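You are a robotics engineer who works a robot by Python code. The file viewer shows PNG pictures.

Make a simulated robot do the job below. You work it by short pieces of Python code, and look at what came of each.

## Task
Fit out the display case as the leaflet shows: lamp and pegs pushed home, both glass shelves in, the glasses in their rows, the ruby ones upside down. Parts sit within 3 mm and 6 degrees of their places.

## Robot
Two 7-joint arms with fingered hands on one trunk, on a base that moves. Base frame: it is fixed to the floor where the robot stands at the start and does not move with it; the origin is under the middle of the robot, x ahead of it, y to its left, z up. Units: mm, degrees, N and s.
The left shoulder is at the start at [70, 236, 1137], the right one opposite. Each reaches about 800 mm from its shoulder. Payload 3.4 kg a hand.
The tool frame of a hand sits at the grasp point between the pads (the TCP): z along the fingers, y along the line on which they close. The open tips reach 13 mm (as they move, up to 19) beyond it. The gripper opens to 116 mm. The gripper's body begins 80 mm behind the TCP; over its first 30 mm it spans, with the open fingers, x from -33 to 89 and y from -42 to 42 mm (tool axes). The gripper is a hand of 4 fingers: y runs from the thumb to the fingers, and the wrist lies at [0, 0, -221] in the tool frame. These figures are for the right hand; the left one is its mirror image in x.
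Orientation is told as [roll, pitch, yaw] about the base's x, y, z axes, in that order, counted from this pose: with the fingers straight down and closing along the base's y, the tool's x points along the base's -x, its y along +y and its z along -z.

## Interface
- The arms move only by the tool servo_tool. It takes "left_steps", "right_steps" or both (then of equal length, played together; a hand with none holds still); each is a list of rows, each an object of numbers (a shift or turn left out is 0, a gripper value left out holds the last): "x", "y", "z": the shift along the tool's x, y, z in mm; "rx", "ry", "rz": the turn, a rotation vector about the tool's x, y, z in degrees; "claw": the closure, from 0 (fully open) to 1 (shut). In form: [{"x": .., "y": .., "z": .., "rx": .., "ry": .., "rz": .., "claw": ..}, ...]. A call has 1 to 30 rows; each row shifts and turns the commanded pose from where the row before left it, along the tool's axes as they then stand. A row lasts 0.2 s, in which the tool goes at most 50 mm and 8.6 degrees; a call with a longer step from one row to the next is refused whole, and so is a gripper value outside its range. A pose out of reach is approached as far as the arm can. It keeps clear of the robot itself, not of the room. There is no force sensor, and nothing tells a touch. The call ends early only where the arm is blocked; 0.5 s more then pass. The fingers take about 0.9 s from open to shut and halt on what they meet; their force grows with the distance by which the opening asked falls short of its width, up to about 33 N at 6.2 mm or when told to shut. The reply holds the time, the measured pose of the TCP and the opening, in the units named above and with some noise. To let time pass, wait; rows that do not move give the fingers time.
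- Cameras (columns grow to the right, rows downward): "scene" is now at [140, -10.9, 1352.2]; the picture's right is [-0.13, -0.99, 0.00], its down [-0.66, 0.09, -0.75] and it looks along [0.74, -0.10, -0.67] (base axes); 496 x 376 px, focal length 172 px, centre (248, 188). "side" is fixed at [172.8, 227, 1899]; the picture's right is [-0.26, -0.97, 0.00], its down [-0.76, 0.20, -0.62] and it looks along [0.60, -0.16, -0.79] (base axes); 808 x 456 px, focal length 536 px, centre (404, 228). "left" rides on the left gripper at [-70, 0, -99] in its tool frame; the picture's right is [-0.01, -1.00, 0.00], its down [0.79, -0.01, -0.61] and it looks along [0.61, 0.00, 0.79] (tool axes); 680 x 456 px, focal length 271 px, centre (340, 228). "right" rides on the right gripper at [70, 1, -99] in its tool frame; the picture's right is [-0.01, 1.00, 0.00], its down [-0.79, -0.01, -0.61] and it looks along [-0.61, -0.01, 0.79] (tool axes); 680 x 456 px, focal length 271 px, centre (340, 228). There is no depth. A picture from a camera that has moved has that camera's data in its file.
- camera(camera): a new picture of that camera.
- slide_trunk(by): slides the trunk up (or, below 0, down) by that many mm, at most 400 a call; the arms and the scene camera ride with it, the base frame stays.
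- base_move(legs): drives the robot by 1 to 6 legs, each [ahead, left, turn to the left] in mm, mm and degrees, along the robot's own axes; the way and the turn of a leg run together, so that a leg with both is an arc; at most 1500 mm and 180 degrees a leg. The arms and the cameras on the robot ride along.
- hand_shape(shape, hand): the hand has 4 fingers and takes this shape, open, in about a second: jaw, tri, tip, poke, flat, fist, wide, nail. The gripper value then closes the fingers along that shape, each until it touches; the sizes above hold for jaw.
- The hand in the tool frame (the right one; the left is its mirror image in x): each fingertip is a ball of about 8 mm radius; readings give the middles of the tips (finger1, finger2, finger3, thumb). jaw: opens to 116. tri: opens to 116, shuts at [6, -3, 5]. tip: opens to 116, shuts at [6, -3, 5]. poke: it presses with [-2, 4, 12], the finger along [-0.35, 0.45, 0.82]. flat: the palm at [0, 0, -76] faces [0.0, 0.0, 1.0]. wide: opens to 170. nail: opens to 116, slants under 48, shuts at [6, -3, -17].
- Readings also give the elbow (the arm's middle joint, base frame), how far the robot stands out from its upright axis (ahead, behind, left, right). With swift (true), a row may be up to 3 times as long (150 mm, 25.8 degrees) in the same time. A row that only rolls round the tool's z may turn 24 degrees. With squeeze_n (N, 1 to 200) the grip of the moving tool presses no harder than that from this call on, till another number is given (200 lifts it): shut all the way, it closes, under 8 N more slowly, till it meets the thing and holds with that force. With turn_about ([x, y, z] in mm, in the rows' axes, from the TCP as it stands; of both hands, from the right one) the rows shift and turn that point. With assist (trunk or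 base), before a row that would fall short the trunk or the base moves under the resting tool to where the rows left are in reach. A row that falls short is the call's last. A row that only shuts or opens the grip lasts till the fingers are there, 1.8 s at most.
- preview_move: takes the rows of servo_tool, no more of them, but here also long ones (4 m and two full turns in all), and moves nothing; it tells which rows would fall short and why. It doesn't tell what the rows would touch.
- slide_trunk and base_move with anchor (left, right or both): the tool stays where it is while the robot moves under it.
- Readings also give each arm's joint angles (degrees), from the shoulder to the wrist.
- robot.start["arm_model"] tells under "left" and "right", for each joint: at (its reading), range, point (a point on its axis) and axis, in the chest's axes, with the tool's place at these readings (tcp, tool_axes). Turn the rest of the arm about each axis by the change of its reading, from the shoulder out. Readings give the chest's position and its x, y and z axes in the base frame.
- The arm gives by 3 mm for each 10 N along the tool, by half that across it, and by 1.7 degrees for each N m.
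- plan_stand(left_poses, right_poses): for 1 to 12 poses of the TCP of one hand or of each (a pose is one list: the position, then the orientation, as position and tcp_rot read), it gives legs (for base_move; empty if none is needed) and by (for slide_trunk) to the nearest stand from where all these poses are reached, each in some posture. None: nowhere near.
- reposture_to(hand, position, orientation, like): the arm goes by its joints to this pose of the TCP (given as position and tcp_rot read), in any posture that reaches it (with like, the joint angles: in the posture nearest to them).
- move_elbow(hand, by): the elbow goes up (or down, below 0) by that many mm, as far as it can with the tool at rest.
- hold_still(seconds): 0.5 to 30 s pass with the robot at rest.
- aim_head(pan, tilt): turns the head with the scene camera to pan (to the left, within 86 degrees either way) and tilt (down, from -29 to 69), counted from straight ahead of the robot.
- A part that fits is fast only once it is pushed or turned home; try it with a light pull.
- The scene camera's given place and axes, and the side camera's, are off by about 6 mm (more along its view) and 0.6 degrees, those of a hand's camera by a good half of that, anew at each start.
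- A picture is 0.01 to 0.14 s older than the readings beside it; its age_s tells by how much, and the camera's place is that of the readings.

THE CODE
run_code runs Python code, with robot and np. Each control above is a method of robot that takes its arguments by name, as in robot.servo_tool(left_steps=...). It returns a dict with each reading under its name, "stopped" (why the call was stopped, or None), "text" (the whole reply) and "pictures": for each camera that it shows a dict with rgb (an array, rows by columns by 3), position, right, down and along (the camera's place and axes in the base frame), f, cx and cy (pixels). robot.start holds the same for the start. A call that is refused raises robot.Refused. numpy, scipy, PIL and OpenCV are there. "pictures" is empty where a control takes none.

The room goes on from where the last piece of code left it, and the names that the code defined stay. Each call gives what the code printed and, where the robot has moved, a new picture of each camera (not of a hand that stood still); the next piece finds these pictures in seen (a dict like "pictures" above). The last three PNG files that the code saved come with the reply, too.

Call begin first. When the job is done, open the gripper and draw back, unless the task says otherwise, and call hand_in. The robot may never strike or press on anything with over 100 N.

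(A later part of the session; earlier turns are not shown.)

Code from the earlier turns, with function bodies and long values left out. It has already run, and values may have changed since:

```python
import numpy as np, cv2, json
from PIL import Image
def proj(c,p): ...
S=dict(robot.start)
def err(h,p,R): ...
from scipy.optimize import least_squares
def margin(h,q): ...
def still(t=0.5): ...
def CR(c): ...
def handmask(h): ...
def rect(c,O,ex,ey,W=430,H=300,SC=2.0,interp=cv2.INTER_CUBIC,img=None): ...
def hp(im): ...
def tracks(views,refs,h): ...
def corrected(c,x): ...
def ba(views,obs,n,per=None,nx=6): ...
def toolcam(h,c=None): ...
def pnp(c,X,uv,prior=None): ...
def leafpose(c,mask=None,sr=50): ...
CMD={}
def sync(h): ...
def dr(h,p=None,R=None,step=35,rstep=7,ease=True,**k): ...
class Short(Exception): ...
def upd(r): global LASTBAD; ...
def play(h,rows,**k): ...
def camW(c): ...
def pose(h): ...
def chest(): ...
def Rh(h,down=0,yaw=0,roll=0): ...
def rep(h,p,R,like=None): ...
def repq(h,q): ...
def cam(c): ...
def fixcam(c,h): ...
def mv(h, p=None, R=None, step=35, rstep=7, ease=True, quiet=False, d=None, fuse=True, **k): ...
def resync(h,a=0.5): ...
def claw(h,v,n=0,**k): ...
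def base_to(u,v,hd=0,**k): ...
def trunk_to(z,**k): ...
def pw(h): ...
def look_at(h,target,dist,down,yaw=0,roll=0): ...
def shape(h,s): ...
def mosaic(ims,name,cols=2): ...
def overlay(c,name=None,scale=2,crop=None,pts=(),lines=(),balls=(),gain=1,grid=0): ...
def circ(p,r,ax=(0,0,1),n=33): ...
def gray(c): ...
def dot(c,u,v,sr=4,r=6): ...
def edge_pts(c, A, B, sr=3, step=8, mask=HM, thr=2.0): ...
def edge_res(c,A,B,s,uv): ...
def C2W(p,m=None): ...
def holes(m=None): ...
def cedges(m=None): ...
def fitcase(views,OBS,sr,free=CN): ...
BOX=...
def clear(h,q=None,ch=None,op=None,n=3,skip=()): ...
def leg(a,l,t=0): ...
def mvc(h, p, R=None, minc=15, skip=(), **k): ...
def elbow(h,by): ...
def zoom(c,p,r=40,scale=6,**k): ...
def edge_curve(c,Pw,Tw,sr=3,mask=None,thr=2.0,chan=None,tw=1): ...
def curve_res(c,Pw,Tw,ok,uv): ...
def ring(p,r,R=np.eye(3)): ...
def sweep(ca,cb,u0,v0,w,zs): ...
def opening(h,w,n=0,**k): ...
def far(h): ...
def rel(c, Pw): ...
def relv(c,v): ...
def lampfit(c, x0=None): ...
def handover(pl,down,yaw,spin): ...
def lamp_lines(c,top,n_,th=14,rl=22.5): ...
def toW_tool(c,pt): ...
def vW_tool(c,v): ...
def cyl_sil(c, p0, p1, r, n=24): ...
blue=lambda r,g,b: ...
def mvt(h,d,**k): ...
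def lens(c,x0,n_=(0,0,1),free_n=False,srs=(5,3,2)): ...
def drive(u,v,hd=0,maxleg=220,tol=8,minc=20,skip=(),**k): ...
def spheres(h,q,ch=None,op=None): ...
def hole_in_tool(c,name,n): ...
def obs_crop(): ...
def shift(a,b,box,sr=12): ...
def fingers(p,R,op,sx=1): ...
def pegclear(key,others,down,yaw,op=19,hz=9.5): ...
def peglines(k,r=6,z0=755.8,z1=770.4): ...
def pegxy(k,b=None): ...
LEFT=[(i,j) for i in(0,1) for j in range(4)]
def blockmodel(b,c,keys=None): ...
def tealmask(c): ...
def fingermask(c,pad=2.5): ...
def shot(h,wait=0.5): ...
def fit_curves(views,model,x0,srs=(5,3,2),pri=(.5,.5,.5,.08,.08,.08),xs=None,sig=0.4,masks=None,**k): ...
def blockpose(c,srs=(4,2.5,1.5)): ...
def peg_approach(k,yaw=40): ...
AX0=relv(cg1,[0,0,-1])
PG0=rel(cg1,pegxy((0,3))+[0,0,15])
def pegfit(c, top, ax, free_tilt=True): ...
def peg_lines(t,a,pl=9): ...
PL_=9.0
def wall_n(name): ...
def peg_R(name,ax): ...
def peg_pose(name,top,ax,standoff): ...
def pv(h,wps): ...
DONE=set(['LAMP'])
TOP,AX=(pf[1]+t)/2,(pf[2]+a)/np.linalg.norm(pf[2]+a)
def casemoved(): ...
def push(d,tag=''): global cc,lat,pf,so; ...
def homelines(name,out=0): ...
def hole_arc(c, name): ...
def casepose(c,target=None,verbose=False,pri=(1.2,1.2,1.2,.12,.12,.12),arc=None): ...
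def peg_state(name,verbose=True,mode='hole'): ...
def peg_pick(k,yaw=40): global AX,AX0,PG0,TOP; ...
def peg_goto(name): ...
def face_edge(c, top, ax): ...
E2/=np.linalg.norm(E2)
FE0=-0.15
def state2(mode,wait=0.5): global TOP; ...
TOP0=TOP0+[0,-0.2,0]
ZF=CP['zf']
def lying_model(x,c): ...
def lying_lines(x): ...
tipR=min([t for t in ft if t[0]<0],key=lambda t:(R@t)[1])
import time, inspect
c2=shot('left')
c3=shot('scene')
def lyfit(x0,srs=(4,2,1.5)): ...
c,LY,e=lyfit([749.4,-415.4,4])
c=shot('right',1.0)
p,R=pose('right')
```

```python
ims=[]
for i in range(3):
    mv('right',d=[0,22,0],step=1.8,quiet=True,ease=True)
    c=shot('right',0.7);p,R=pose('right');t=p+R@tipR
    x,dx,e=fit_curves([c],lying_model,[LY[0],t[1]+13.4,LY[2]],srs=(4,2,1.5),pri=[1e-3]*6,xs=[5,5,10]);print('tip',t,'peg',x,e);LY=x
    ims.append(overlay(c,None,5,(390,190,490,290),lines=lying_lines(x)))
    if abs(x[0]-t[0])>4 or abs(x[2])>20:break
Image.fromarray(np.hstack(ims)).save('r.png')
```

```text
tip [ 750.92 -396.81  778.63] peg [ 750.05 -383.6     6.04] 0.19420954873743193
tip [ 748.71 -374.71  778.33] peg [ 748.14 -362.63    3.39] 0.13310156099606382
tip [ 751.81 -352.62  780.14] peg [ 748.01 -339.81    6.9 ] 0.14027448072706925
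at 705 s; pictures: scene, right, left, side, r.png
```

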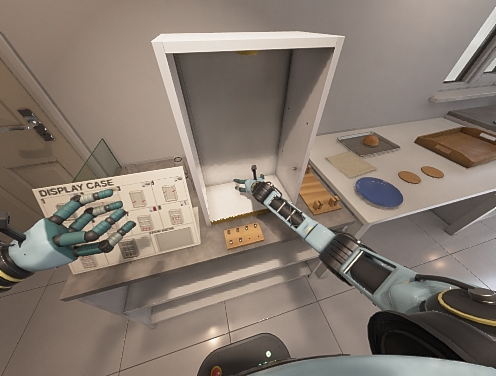

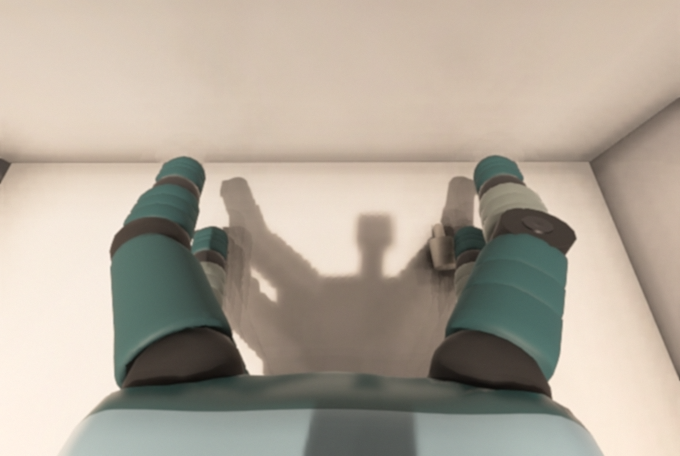

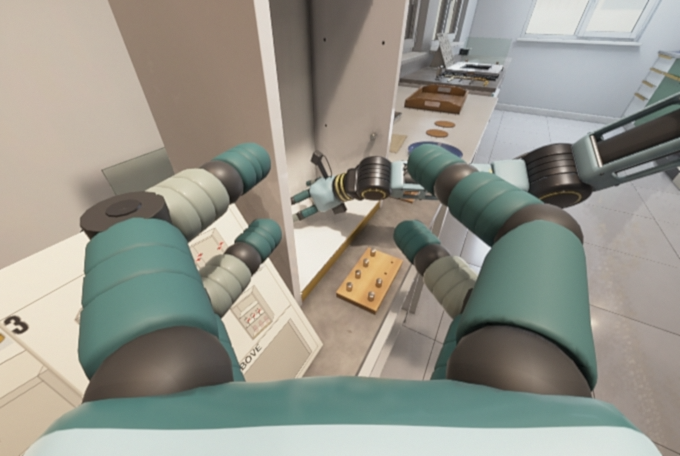

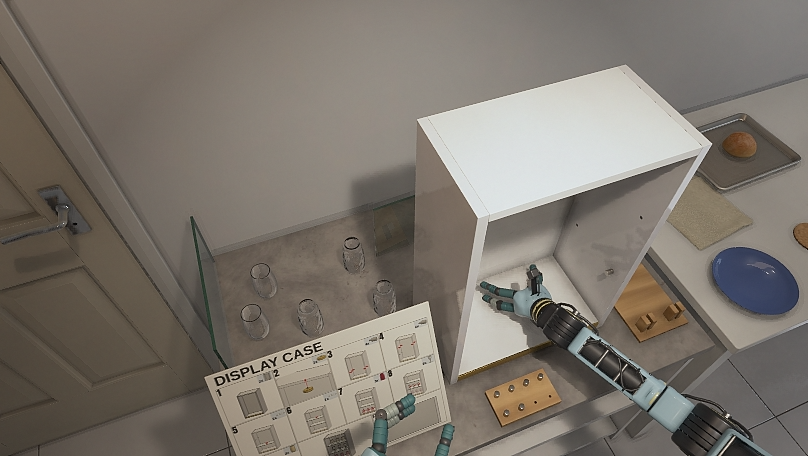

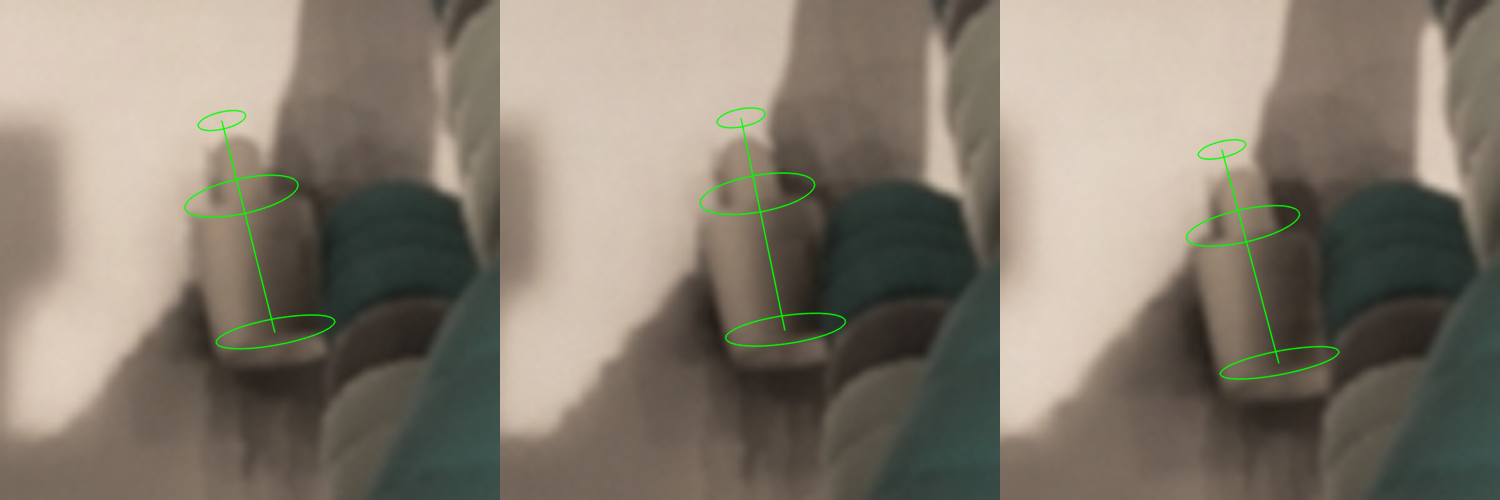

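```python
mv('right',d=[0,-4,0],step=2,quiet=True)
mv('right',d=[0,0,25],step=8,quiet=True)
mv('right',d=[0,50,15],step=15,quiet=True)
c=shot('right');x,dx,e=fit_curves([c],lying_model,[LY[0]-2,LY[1],LY[2]],srs=(4,2,1.5),pri=[1e-3]*6,xs=[5,5,10]);LY=x;print('lying',LY,e)
im0=overlay(c,None,6,(proj(c,[LY[0],LY[1],ZF+6])[0]-40,proj(c,[LY[0],LY[1],ZF+6])[1]-40,proj(c,[LY[0],LY[1],ZF+6])[0]+40,proj(c,[LY[0],LY[1],ZF+6])[1]+40),lines=lying_lines(x))
mv('right',d=[0,0,40],quiet=True)
opening('right',24)
def far(h): return np.array([-19. if h=='right' else 19.,0.2,4.35])
def peg_pick(k,yaw=40,sq=10):
    global AX0,PG0,TOP,AX,TOP0,E2,FE0
    mvc('right',[540,-290,880],Rh('right',25,20),quiet=True)
    c=peg_approach(k,yaw)
    opening('right',16);claw('right',1,squeeze_n=sq);still(0.5)
    c1,dx,e=blockpose(shot('right'));AX0=relv(c1,[0,0,-1]);PG0=rel(c1,pegxy(k)+[0,0,15]);print('grip',PG0,AX0,'axis at pair',PG0+AX0*((-19-PG0[0])/AX0[0]),S['right_fingertips'],'fe',face_edge(c1,PG0,AX0))
    mv('right',d=[0,0,14],step=3,quiet=True);mv('right',d=[0,0,35],step=12,quiet=True);LEFT.remove(k)
    c2=shot('right');x,TOP,AX,e=pegfit(c2,PG0,AX0);print('lifted',x,e,'fe',face_edge(c2,PG0,AX0))
    ok=abs(x[0])<1 and abs(x[1])<1.2 and abs(x[2])<3 and 8.5<abs(S['right_fingertips'][1][1])<14
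    if e>0.06: TOP,AX=PG0+(TOP-PG0)*0.3,AX0
    TOP0=TOP.copy();E2=np.cross(AX,[0,1.,0]);E2/=np.linalg.norm(E2);FE0=face_edge(c2,TOP0,AX)[0]
    return ok,[overlay(k_,None,6,(300,205,380,285)) for k_ in(c,c1,c2)]
ok,ims=peg_pick((0,1));print(ok,TOP,AX,E2,S['t'])
Image.fromarray(np.hstack([im0[:480,:480]]+ims)).save('r.png')
```

```text
lying [ 744.07 -340.05    9.74] 0.07517954256731776
right opening 22.7 [[18.8, 17.9, 3.9], [-19.4, 16.3, 4.2], [-19.6, -17.0, 4.1], [18.0, -17.7, 4.0]]
peg in tool [-34.28   0.69  13.19] move [  0.33  -0.37 -11.65] fit 0.14 [-0.56  0.2   0.02 -0.01  0.02 -0.01]
peg in tool [-25.42   0.47   7.38] move [-0.27 -0.58 -7.08] fit 0.14 [-0.98 -0.14 -0.6   0.    0.03  0.04]
peg in tool [-18.4   -0.16   4.43] move [0.05 0.51 0.48] fit 0.11 [-0.44  0.15 -1.    0.02  0.03  0.06]
peg in tool [-18.85   0.47   4.3 ] move [ 0.2  -0.19  0.15] fit 0.09 [-0.92  0.5  -1.36  0.01  0.01  0.03]
right opening 15.4 [[19.3, 14.7, 3.7], [-19.0, 16.0, 4.1], [-19.2, -16.5, 6.1], [19.1, -16.5, 5.2]]
right opening 2.2 [[18.8, 5.4, 3.5], [-19.5, 10.6, 3.4], [-19.6, -11.7, 3.4], [18.4, -5.6, 3.9]]
grip [-14.59   0.54   1.66] [-0.87 -0.    0.5 ] axis at pair [-19.     0.52   4.19] [[18.8, 5.4, 3.5], [-19.5, 10.6, 3.4], [-19.1, -11.0, 4.2], [18.4, -5.6, 3.9]] fe (np.float64(0.24472990881501797), np.float32(47.55722))
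lifted [0.12 0.16 1.09] 0.07500099979578007 fe (np.float64(0.2523648195822496), np.float32(48.005905))
True [-14.61   0.58   1.62] [-0.87 -0.    0.5 ] [-0.5   0.   -0.87] 730.6
at 731 s; pictures: scene, right, left, side, r.png
```

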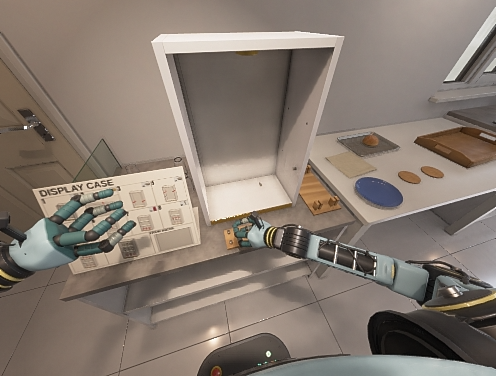

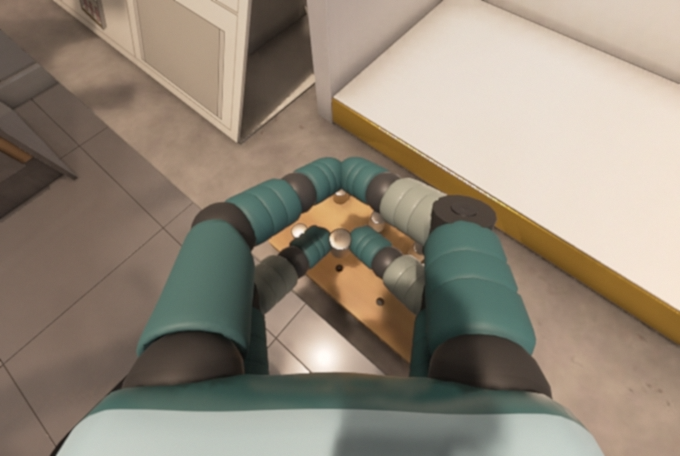

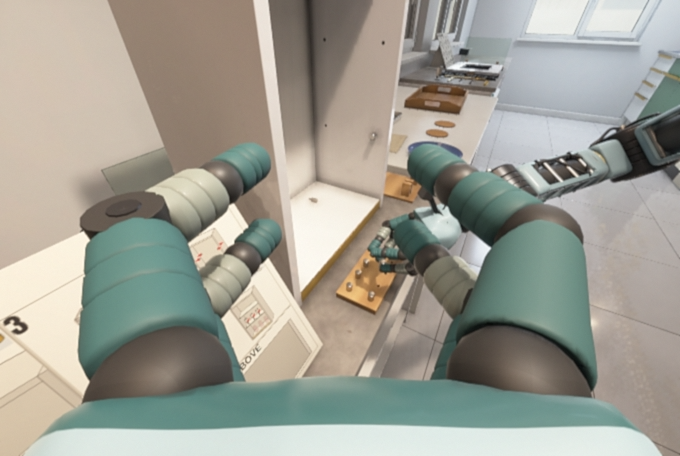

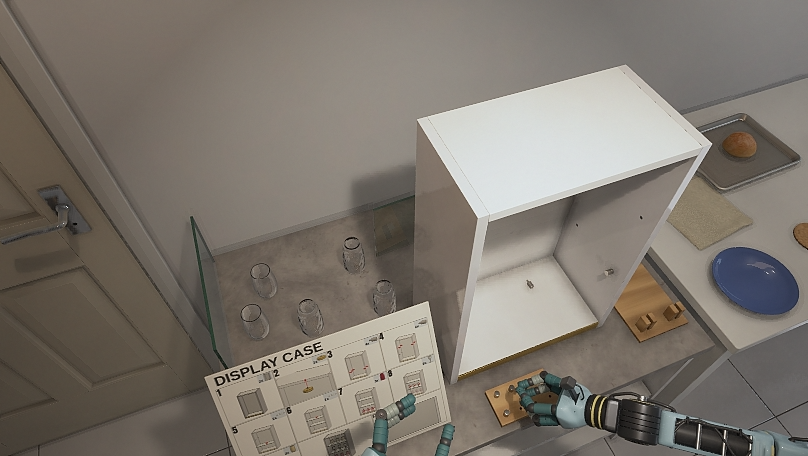

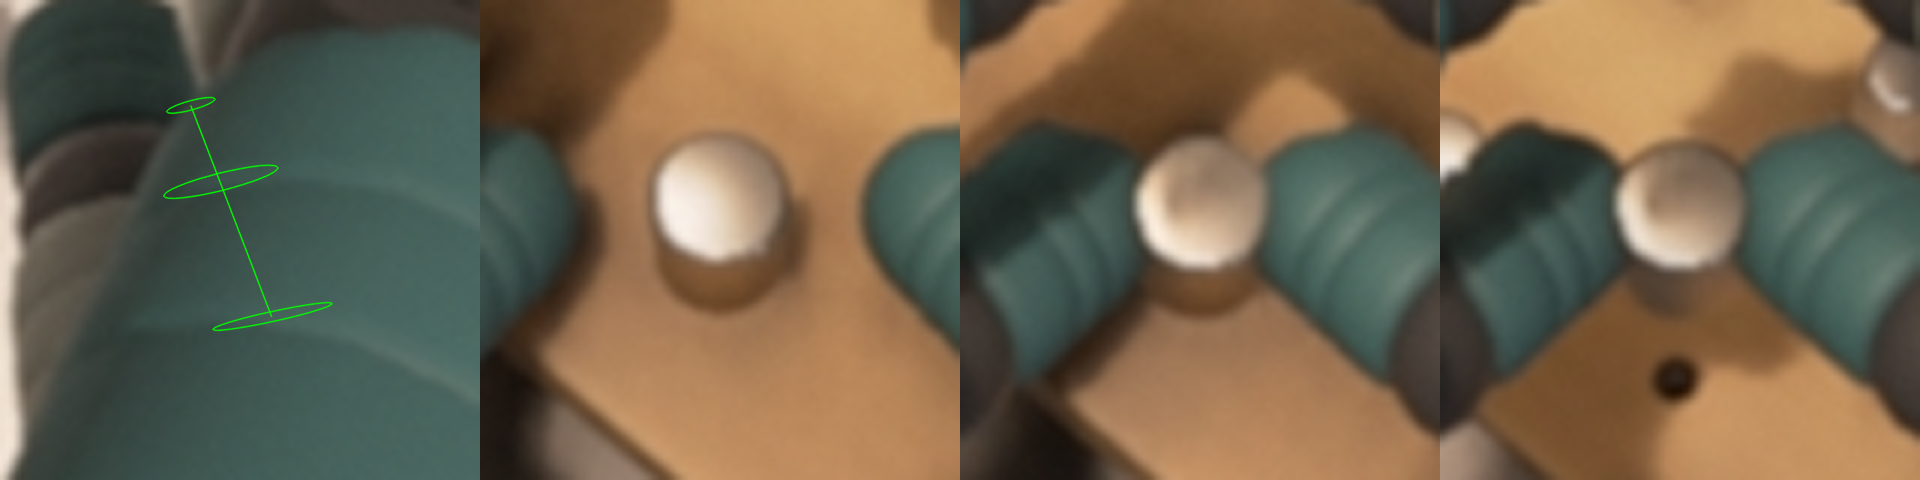

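```python
c=shot('right',4);fe,gs=face_edge(c,TOP0,AX);print('creep after 4 s',fe-FE0,gs,pegfit(c,PG0,AX0)[0])
ims=[overlay(c,None,6,(300,205,380,285))]
if abs(fe-FE0)<0.3:
    name='RB1';peg_goto(name)
    cc,so,lat=state2('hole');ims.append(overlay(cc,None,6,(300,205,380,285),lines=[circ(holes()[name],2.95,wall_n(name))]));print(pegfit(cc,PG0,AX0))
Image.fromarray(np.hstack(ims)).save('r.png')
```

```text
creep after 4 s -0.003082100650974029 51.199623 [0.17 0.16 1.1 ]
right -> [ 774.11 -377.81  937.67] err [ 0.3  1.  -0.5] [ 0.14 -0.17  0.06] q [ 47  20 -54  63 -45 -61  96] open 2.0
   clear [(10, 'tip', 'caseK'), (37, 'tip', 'caseR'), (106, 'wrist', 'caseB')] elbow [ 313. -406.  982.]
t 743.0 hole standoff 25.32 lat [-0.66 -0.   -0.08] creep 0.02 (10) err [ 0.4  0.7 -0.4] ['RB1', 'RB2'] tips 10.6 -11.0
(array([-0.43,  1.1 , -5.67]), array([-15.13,   0.12,   0.71]), array([-0.81, -0.  ,  0.58]), 0.1338252719302138)
at 743 s; pictures: scene, right, left, side, r.png
```

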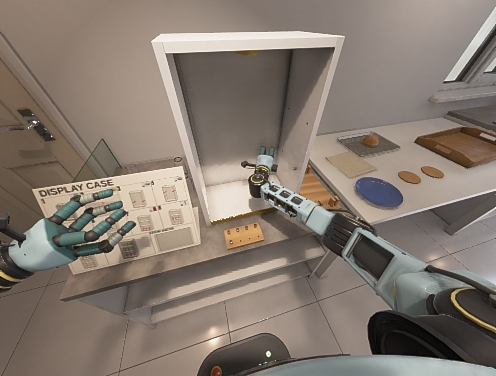

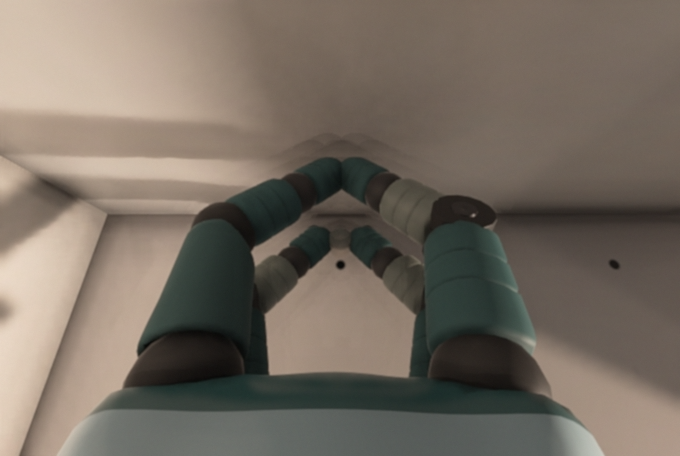

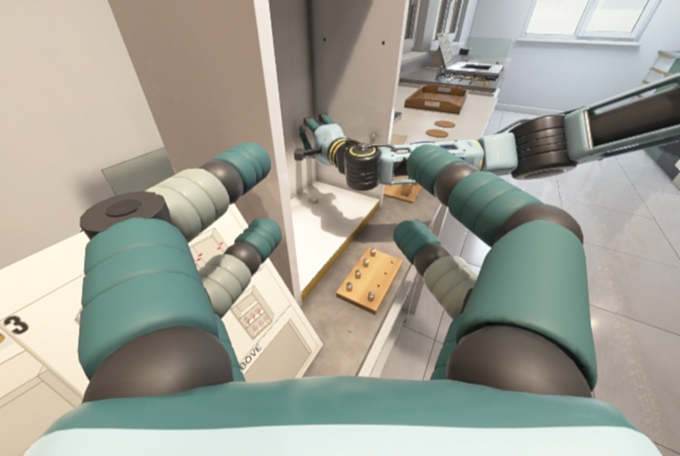

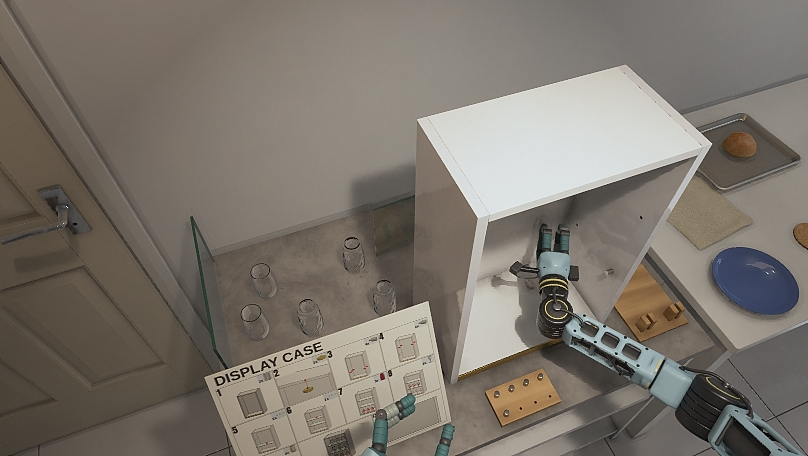

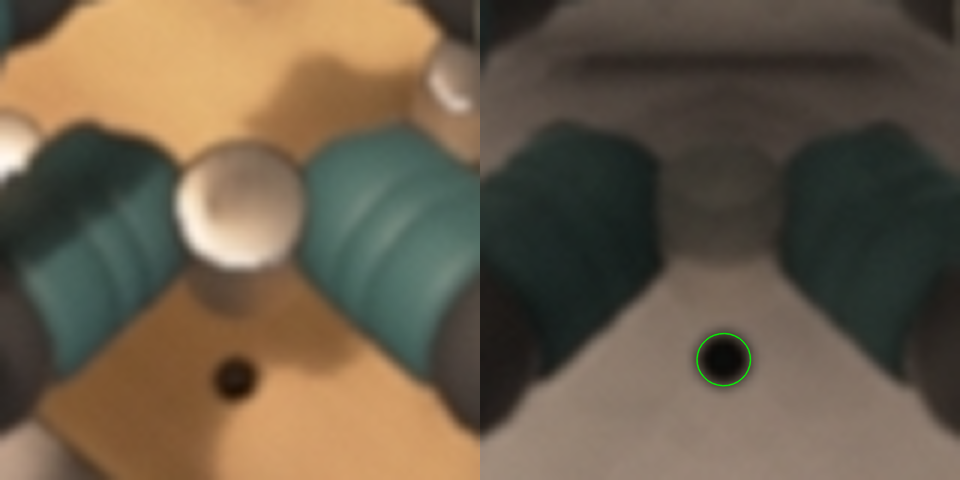

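```python
n=wall_n(name)
mv('right',d=lat+n*(so-11),step=4,quiet=True)
cc,so,lat=state2('arc');ims=[overlay(cc,None,8,(310,215,370,275),lines=[circ(holes()[name],2.95,wall_n(name))],gain=2),overlay(cc,None,8,(310,215,370,275),gain=2)]
Image.fromarray(np.hstack(ims)).save('r.png')
```

```text
t 745.0 arc standoff 10.41 lat [2.15 0.02 0.23] creep -0.00 (10) err [-0.2 -0.5  0.5] ['RB2'] tips 10.6 -11.0
at 745 s; pictures: scene, right, side, r.png
```

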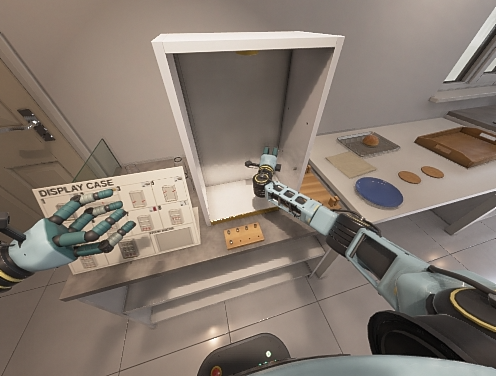

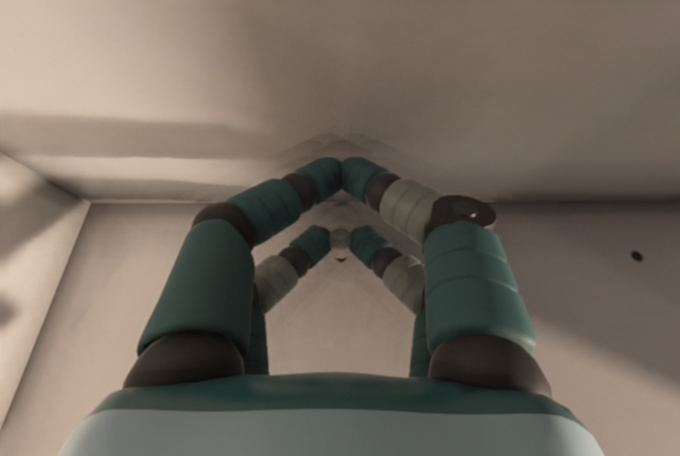

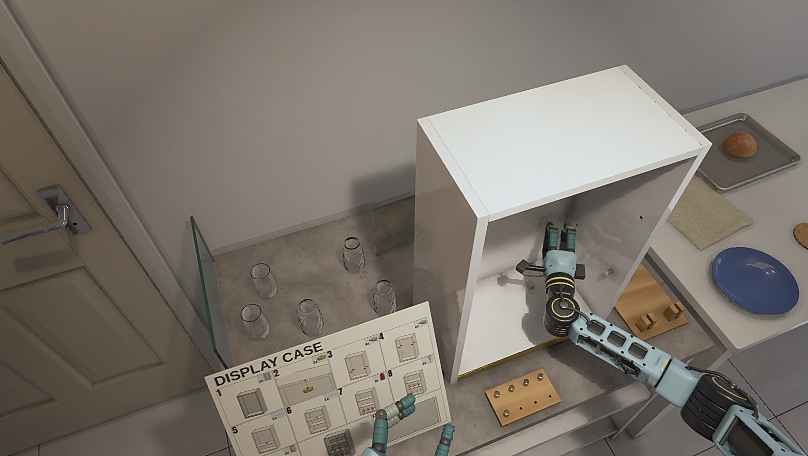

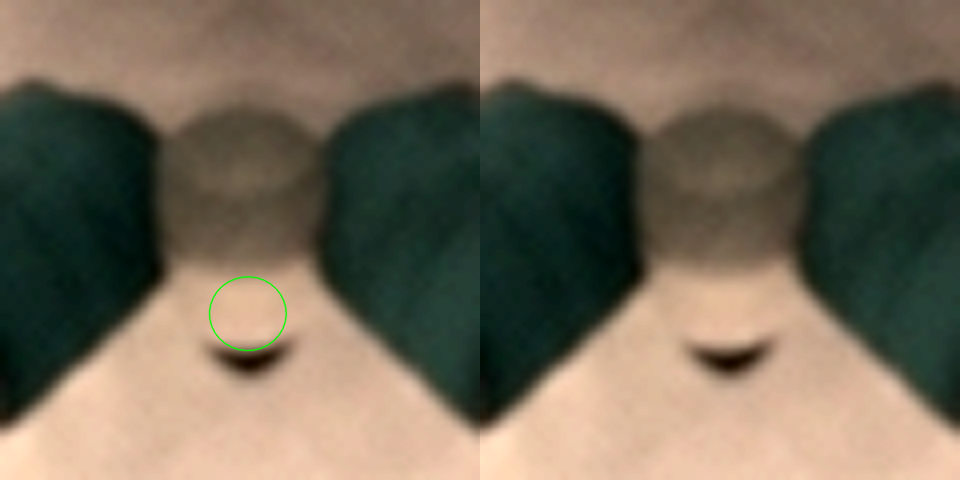

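```python
from scipy.ndimage import gaussian_filter
def ell_sd(uv,X,Y):
    # approximate signed distance (px) to a projected circle given by its outline points
    m=uv.mean(0);C=np.cov((uv-m).T,bias=True)*2;Ci=np.linalg.inv(C);dx=X-m[0];dy=Y-m[1]
    r=np.sqrt(Ci[0,0]*dx*dx+2*Ci[0,1]*dx*dy+Ci[1,1]*dy*dy)+1e-9;return (r-1)*np.hypot(dx,dy)/r
def circ_pts(p,r,n,N=48):
    n=np.array(n,float);e1=np.cross(n,[0.3,0.5,0.81]);e1/=np.linalg.norm(e1);e2=np.cross(n,e1);t=np.arange(N)*2*np.pi/N
    return p+r*(np.cos(t)[:,None]*e1+np.sin(t)[:,None]*e2)
def sliver(c,Ht,nt,top,ax,rh=2.95,show=False,sig=None):
    # Ht,nt: hole centre and normal in the tool frame. Returns pixel shifts of the hole and of the peg's shoulder
    tc=toolcam(c['h'],c);uh=proj(tc,circ_pts(Ht,rh,nt));up=proj(tc,circ_pts(top+ax*15,5.8,ax));m=uh.mean(0)
    x0,x1=int(m[0])-8,int(m[0])+10;y0=int(max(m[1]-9,up[:,1].max()-5));y1=int(m[1])+12
    G=gray(c)[y0:y1,x0:x1].astype(float);ss=4;pad=3
    X,Y=np.meshgrid(x0-pad-0.5+(np.arange((x1-x0+2*pad)*ss)+0.5)/ss,y0-pad-0.5+(np.arange((y1-y0+2*pad)*ss)+0.5)/ss)
    xx,yy=np.meshgrid(np.linspace(-1,1,x1-x0),np.linspace(-1,1,y1-y0))
    def basis(p):
        hole=np.clip(0.5-ell_sd(uh+p[:2],X,Y)*ss/1.5,0,1);peg=np.clip(0.5-ell_sd(up+p[2:4],X,Y)*ss/1.5,0,1)
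        f=lambda a:gaussian_filter(a,abs(p[4])*ss,mode='nearest').reshape(a.shape[0]//ss,ss,-1,ss).mean((1,3))[pad:-pad,pad:-pad]
        return f(hole*(1-peg)),f(peg)
    def img(p):
        hb,pb=basis(p);wb=1-hb-pb;A=np.stack([wb,wb*xx,wb*yy,pb,pb*yy,pb*xx*xx],-1).reshape(-1,6);w=np.linalg.lstsq(np.vstack([A,np.diag([0,0,0,1e-3,1e-2,1e-2])]),np.r_[(G-p[5]*hb).ravel(),np.zeros(6)],rcond=None)[0]
        return (A@w).reshape(G.shape)+p[5]*hb
    res=lambda p:np.r_[(img(p)-G).ravel()/2.,p[2]/0.3,p[3]/1.0,(p[4]-SIG)/0.03,(p[5]-DARK)/2.] if sig is None else np.r_[(img(p)-G).ravel()/2.,p[2]/0.3,p[3]/1.0]
    best=min((least_squares(res,[0,dy,0,0,SIG,DARK],diff_step=None,x_scale=[1,1,1,1,.2,5],loss='soft_l1',max_nfev=15) for dy in(0,2)),key=lambda s:s.cost)
    if show: return best.x,np.hstack([G,img(best.x)]),np.std(img(best.x)-G)
    return best.x,np.std(img(best.x)-G)
SIG=0.9;DARK=15
DONE.add(name);c0=casepose(shot('right',0));DONE.discard(name)
Ht=rel(c0,holes()[name]);nt=relv(c0,wall_n(name))
t0=time.time();p,im,e=sliver(c0,Ht,nt,TOP,AX,show=True,sig=1);print(p,e,time.time()-t0)
def hole_from(c,Ht,nt,p):
    tc=toolcam(c['h']);u=proj(tc,Ht)+p[:2];d=tc['along']+tc['right']*(u[0]-340)/271+tc['down']*(u[1]-228)/271
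    return tc['position']+d*((Ht-tc['position'])@nt)/(d@nt)
H2=hole_from(c0,Ht,nt,p);v=H2-(TOP+AX*24);so=v@nt;lat=CMD['right'][1]@(v-so*nt);print(so,lat,PL_)
Image.fromarray(cv2.resize(np.clip(im*1.7,0,255).astype(np.uint8),None,fx=20,fy=20,interpolation=0)).save('r.png')
```

```text
[ 0.03  1.4   0.13  1.08  0.83 27.46] 2.2985770184092376 0.25643157958984375
10.4754866003056 [0.14 0.   0.41] 9.0
at 745 s; pictures: r.png
```

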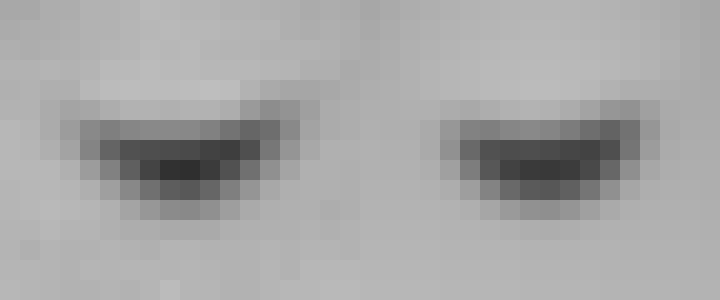

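```python
def so_now(wait=0.5):
    c=shot('right',wait);was=name in DONE;DONE.add(name)
    try: cc=casepose(c)
    finally:
        if not was:DONE.discard(name)
    fe,gs=face_edge(c,TOP0,AX);ht=rel(cc,holes()[name]);nt=relv(cc,wall_n(name));v=ht-(TOP+AX*24);so=v@nt
    print('t %.1f so %.2f'%(S['t'],so),'lat',(CMD['right'][1]@(v-so*nt)).round(2),'cmd so %.2f'%(SO0-(CMD['right'][0]-P0_)@wall_n(name)),'creep %.2f (%.0f)'%(fe-FE0,gs),'err',err('right',*CMD['right'])[0],'tips',S['right_fingertips'][1],S['right_fingertips'][2])
    return cc,so,fe-FE0,gs
SO0=so;P0_=CMD['right'][0].copy();ims=[]
mv('right',d=np.array([0.4,0,0.35])+n*(so-1.5),step=2.5,quiet=True)
cc,so,cr,gs=so_now();ims.append(overlay(cc,None,6,(310,215,370,275),gain=2))
for i in range(4):
    mv('right',d=n*1.2,step=0.6,quiet=True,ease=False)
    cc,so,cr,gs=so_now();ims.append(overlay(cc,None,6,(310,215,370,275),gain=2))
    if abs(cr)>0.5 or so-(SO0-(CMD['right'][0]-P0_)@n)>1.6:break
Image.fromarray(np.hstack(ims)).save('r.png')
```

```text
t 747.2 so 2.27 lat [ 0.78  0.   -0.29] cmd so 1.50 creep -0.05 (9) err [0.  0.5 1.3] tips [-19.5, 10.6, 3.4] [-19.1, -11.0, 4.2]
t 748.3 so 0.90 lat [ 0.15 -0.   -0.61] cmd so 0.30 creep -0.01 (10) err [ 1.4  0.8 -0. ] tips [-19.5, 10.6, 3.4] [-19.1, -11.0, 4.2]
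t 749.6 so -0.23 lat [0.54 0.01 0.5 ] cmd so -0.90 creep -0.04 (10) err [ 0.2  1.6 -0.4] tips [-19.5, 10.6, 3.4] [-19.1, -11.0, 4.2]
t 750.8 so -1.11 lat [ 0.2   0.   -0.16] cmd so -2.10 creep 0.13 (10) err [ 0.5  2.  -0.1] tips [-19.5, 10.6, 3.4] [-19.1, -11.0, 4.2]
t 752.1 so -2.07 lat [1.4  0.01 0.06] cmd so -3.30 creep 0.22 (9) err [-1.   2.1 -0.4] tips [-19.5, 10.6, 3.4] [-19.1, -11.0, 4.2]
at 752 s; pictures: scene, right, left, side, r.png
```

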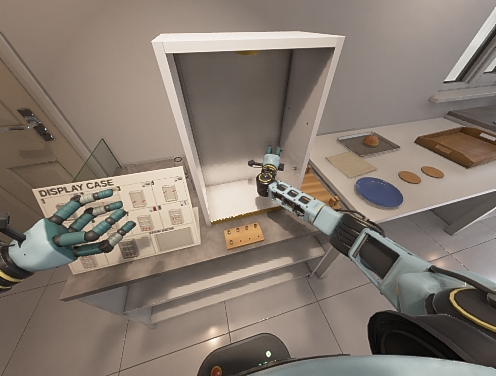

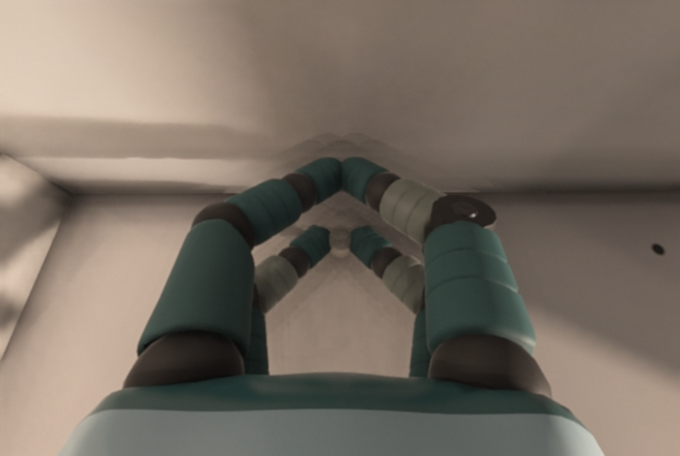

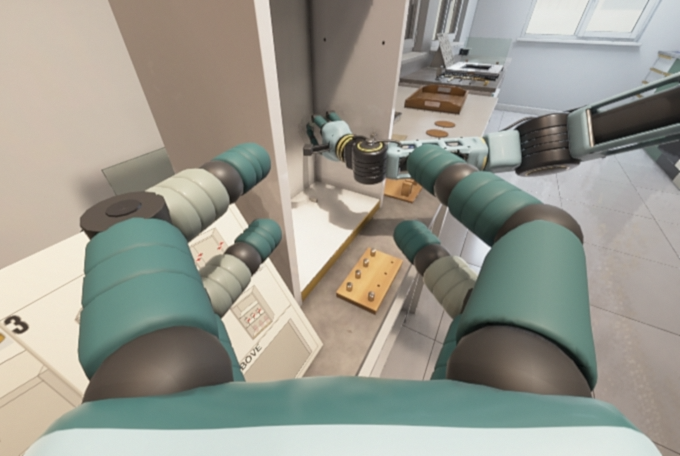

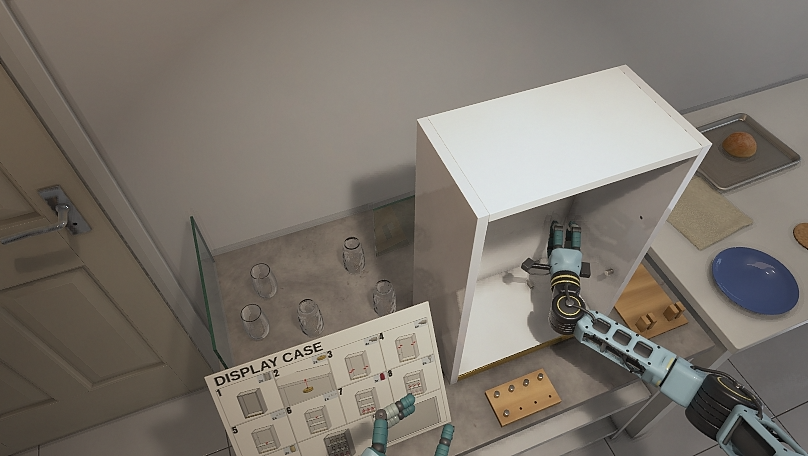

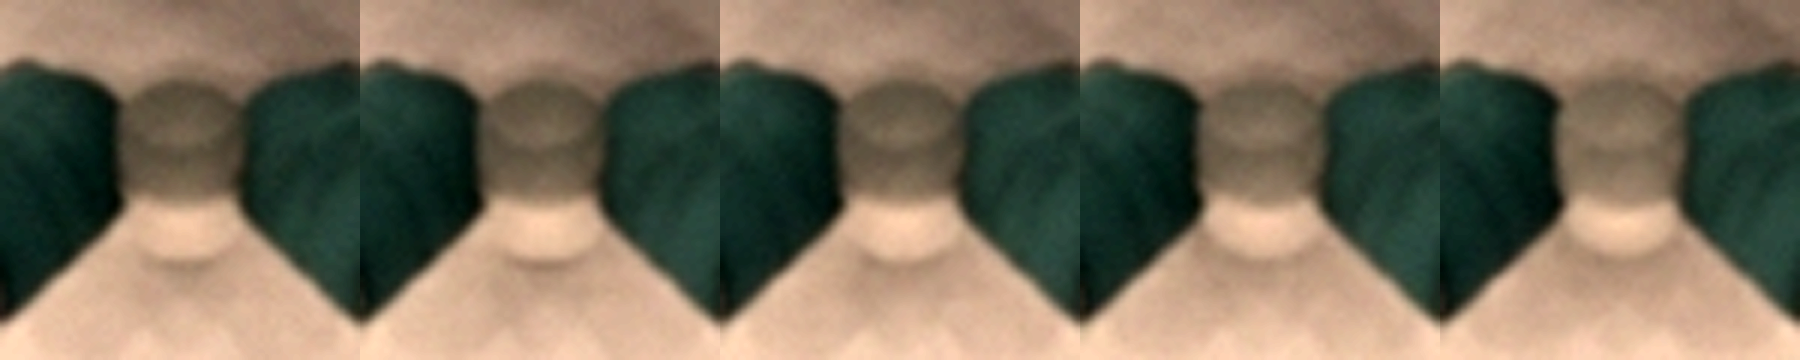

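```python
ims=[]
mv('right',d=np.array([0.8,0,0])+n*1.0,step=0.7,quiet=True,ease=False)
cc,so,cr,gs=so_now();ims.append(overlay(cc,None,6,(310,215,370,275),gain=2))
for i in range(3):
    mv('right',d=n*1.5,step=0.75,quiet=True,ease=False)
    cc,so,cr,gs=so_now();ims.append(overlay(cc,None,6,(310,215,370,275),gain=2))
    if abs(cr)>0.6 or so-(SO0-(CMD['right'][0]-P0_)@n)>2.2:break
Image.fromarray(np.hstack(ims)).save('r.png')
```

```text
t 753.2 so -2.98 lat [0.43 0.   0.39] cmd so -4.31 creep -0.17 (9) err [ 0.1  0.6 -1.2] tips [-19.5, 10.6, 3.4] [-19.1, -11.0, 4.2]
t 754.7 so -3.69 lat [ 0.72  0.   -0.31] cmd so -5.81 creep 0.03 (8) err [-0.2  1.8 -0.1] tips [-19.5, 10.6, 3.4] [-19.1, -11.0, 4.2]
t 755.9 so -4.06 lat [ 0.57  0.   -0.33] cmd so -7.31 creep -0.15 (8) err [ 0.1  2.9 -0.1] tips [-19.5, 10.6, 3.4] [-19.1, -11.0, 4.2]
at 756 s; pictures: scene, left, side, r.png
```

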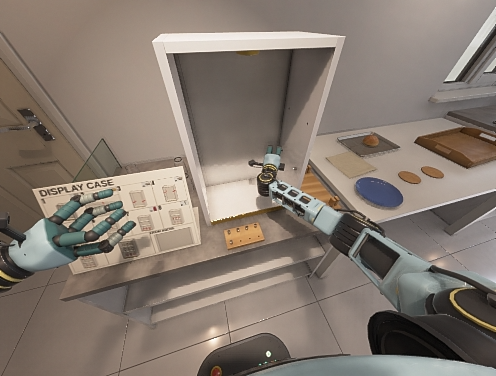

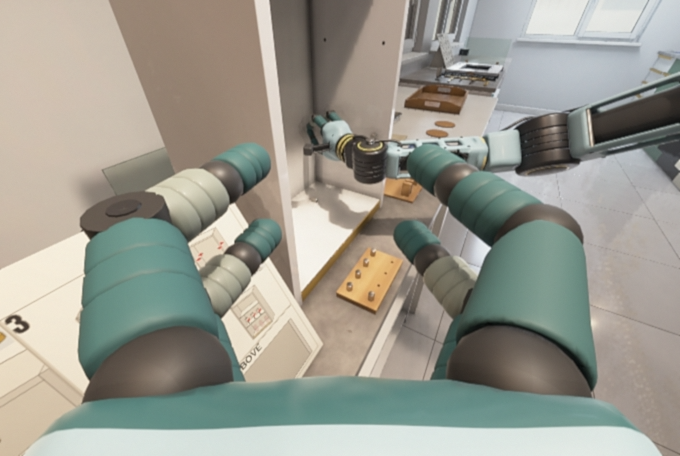

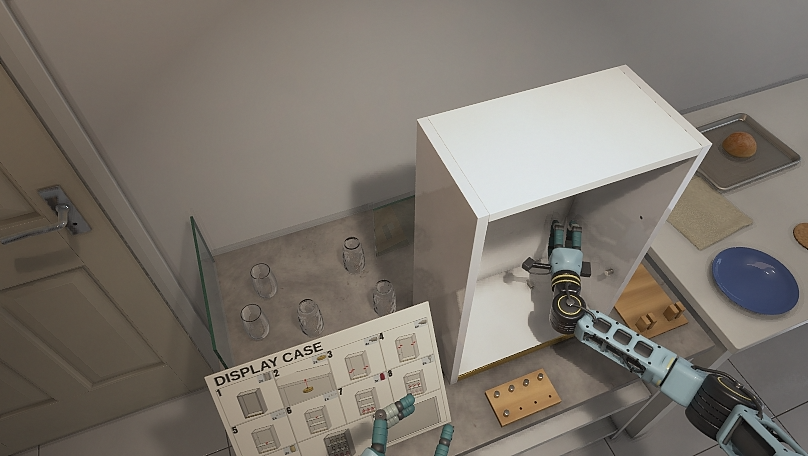

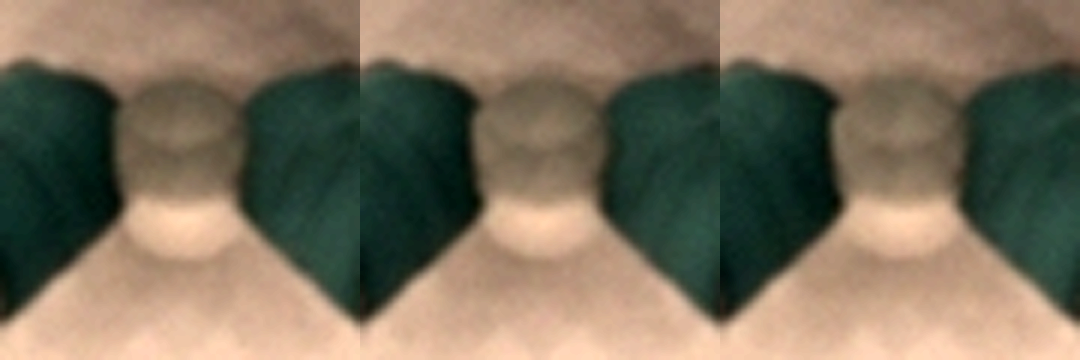

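```python
ims=[]
claw('right',1,squeeze_n=25)
for i in range(6):
    mv('right',d=n*1.5,step=0.75,quiet=True,ease=False)
    cc,so,cr,gs=so_now(0);ims.append(overlay(cc,None,5,(310,215,370,275),gain=2))
    if abs(cr)>0.9 or so-(SO0-(CMD['right'][0]-P0_)@n)>6.5:break
Image.fromarray(np.hstack(ims)).save('r.png')
```

```text
right opening 2.7 [[18.8, 5.4, 3.5], [-19.5, 10.6, 3.4], [-18.6, -10.1, 4.5], [18.6, -4.7, 2.9]]
t 757.5 so -5.02 lat [ 0.38  0.   -0.  ] cmd so -8.81 creep 0.17 (8) err [-1.2  3.2 -0.2] tips [-19.5, 10.6, 3.4] [-18.6, -10.1, 4.5]
t 758.2 so -5.79 lat [0.59 0.   0.05] cmd so -10.31 creep 0.03 (10) err [ 0.   5.1 -0.2] tips [-19.5, 10.6, 3.4] [-18.6, -10.1, 4.5]
t 758.9 so -5.59 lat [-0.3  -0.01 -0.93] cmd so -11.81 creep 0.06 (9) err [-0.1  5.1  1.2] tips [-19.5, 10.6, 3.4] [-18.6, -10.1, 4.5]
t 759.6 so -6.09 lat [ 1.26  0.   -0.89] cmd so -13.31 creep 0.05 (9) err [-0.1  6.1  1.2] tips [-19.5, 10.6, 3.4] [-18.6, -10.1, 4.5]
at 760 s; pictures: scene, left, side, r.png
```

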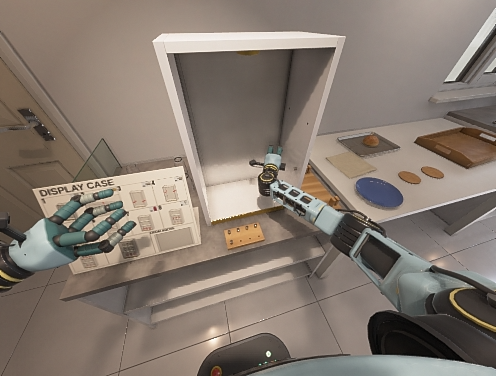

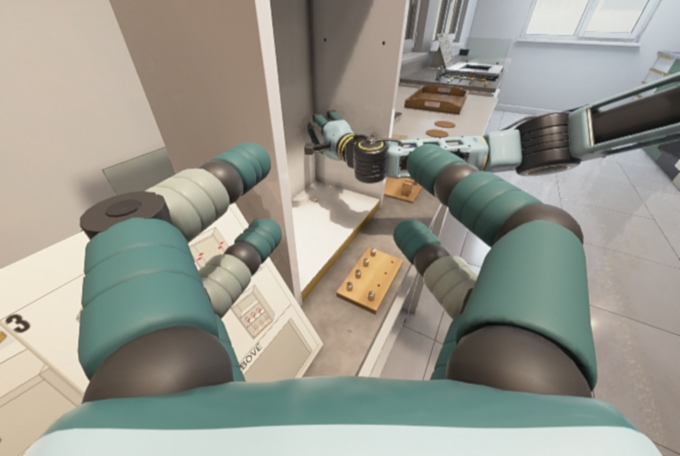

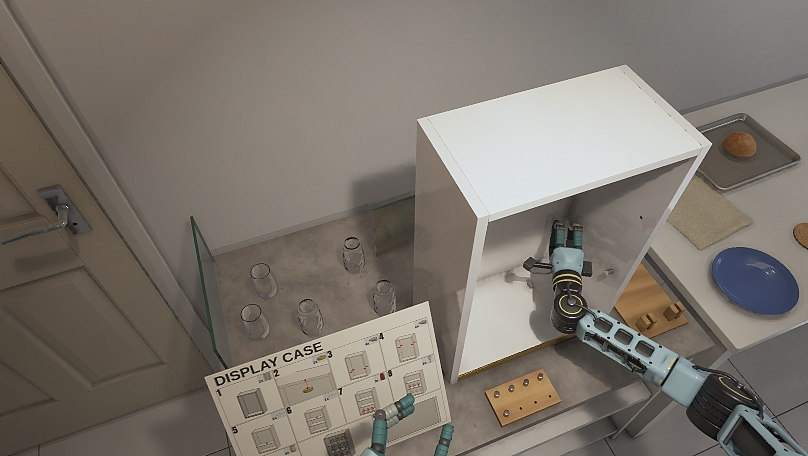

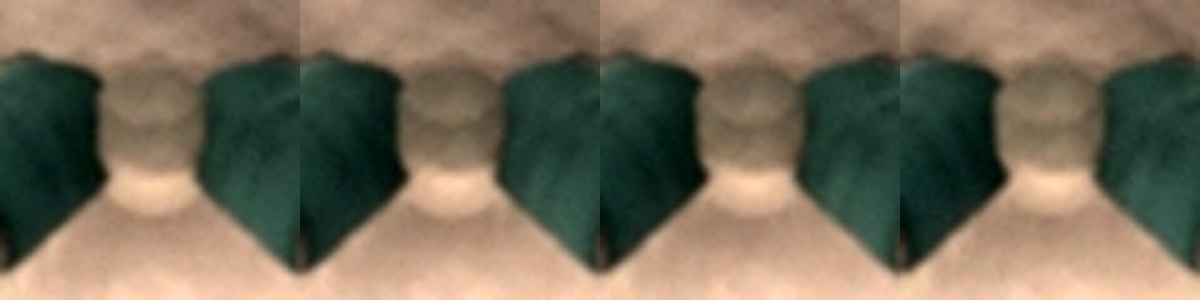

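```python
print(clear('right',n=5), err('right',*CMD['right']), casemoved(), S['right_joint angles'], margin('right',S['right_joint angles']) if 'margin' in globals() else '')
cc,so,cr,gs=so_now(0)
a=overlay(cc,None,10,(310,215,370,275),gain=2,lines=homelines(name))
cl=shot('left',0);u=proj(cl,holes()[name]);b=overlay(cl,None,6,(u[0]-40,u[1]-40,u[0]+60,u[1]+60),gain=2)
cs=cam('side');u=proj(cs,holes()[name]);d_=overlay(cs,None,6,(u[0]-55,u[1]-25,u[0]+45,u[1]+75),gain=2)
Image.fromarray(np.hstack([a,b,d_])).save('r.png')
```

```text
[(5, 'tip', 'caseR'), (10, 'tip', 'caseK'), (107, 'wrist', 'caseB'), (111, 'wrist', 'block'), (113, 'finger', 'rack')] (array([-0.1,  6.1,  1.2]), array([ 0.28, -0.13,  0.16])) [[0.0, 0.0], [0.0, 0.0], [0.0, 0.0], [0.0, 0.0]] [46.3, 24.6, -52.7, 64.5, -44.5, -57.7, 96.0] [112.3  47.6  94.3  62.5 119.5  57.3  76. ]
t 759.6 so -6.10 lat [ 1.27  0.   -0.89] cmd so -13.31 creep 0.06 (8) err [-0.1  6.1  1.2] tips [-19.5, 10.6, 3.4] [-18.6, -10.1, 4.5]
at 760 s; pictures: r.png
```

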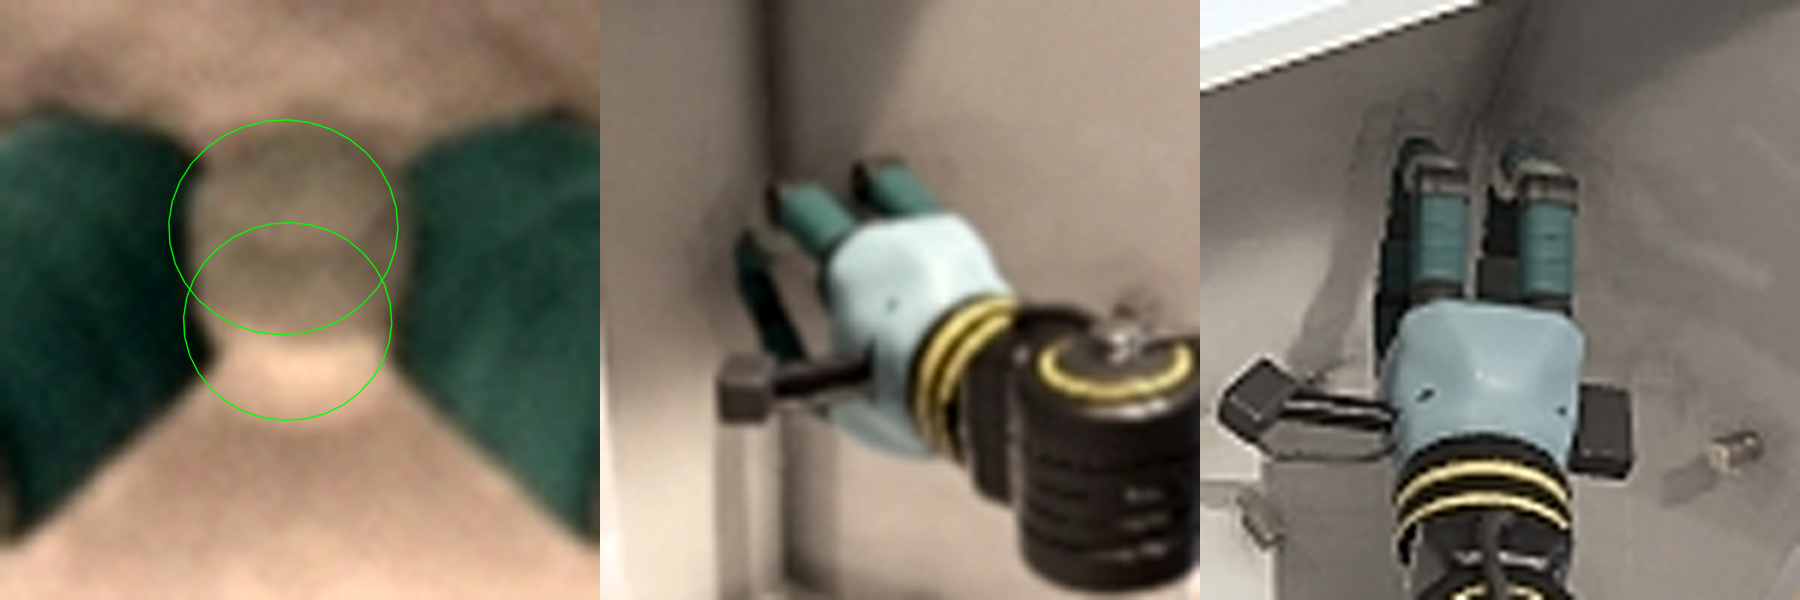

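```python
ims=[]
for d in [np.array([0.7,0,0]),n*1.2,n*1.2]:
    mv('right',d=d,step=0.6,quiet=True,ease=False)
    cc,so,cr,gs=so_now(0.5);ims.append(overlay(cc,None,7,(310,215,370,275),gain=2))
    if abs(cr)>0.9 or so-(SO0-(CMD['right'][0]-P0_)@n)>8.2:break
Image.fromarray(np.hstack(ims)).save('r.png')
```

```text
t 760.7 so -6.55 lat [ 1.12  0.   -0.55] cmd so -13.31 creep 0.05 (9) err [-2.1  5.4 -0.2] tips [-19.5, 10.6, 3.4] [-18.6, -10.1, 4.5]
t 762.1 so -9.68 lat [-0.07 -0.   -0.18] cmd so -14.51 creep -0.14 (7) err [ 0.7  4.3 -0.4] tips [-19.5, 10.6, 3.4] [-18.6, -10.1, 4.5]
t 763.0 so -9.36 lat [-0.1  -0.   -0.72] cmd so -15.71 creep -0.40 (9) err [0.7 5.9 0.2] tips [-19.5, 10.6, 3.4] [-18.6, -10.1, 4.5]
at 763 s; pictures: scene, right, side, r.png
```

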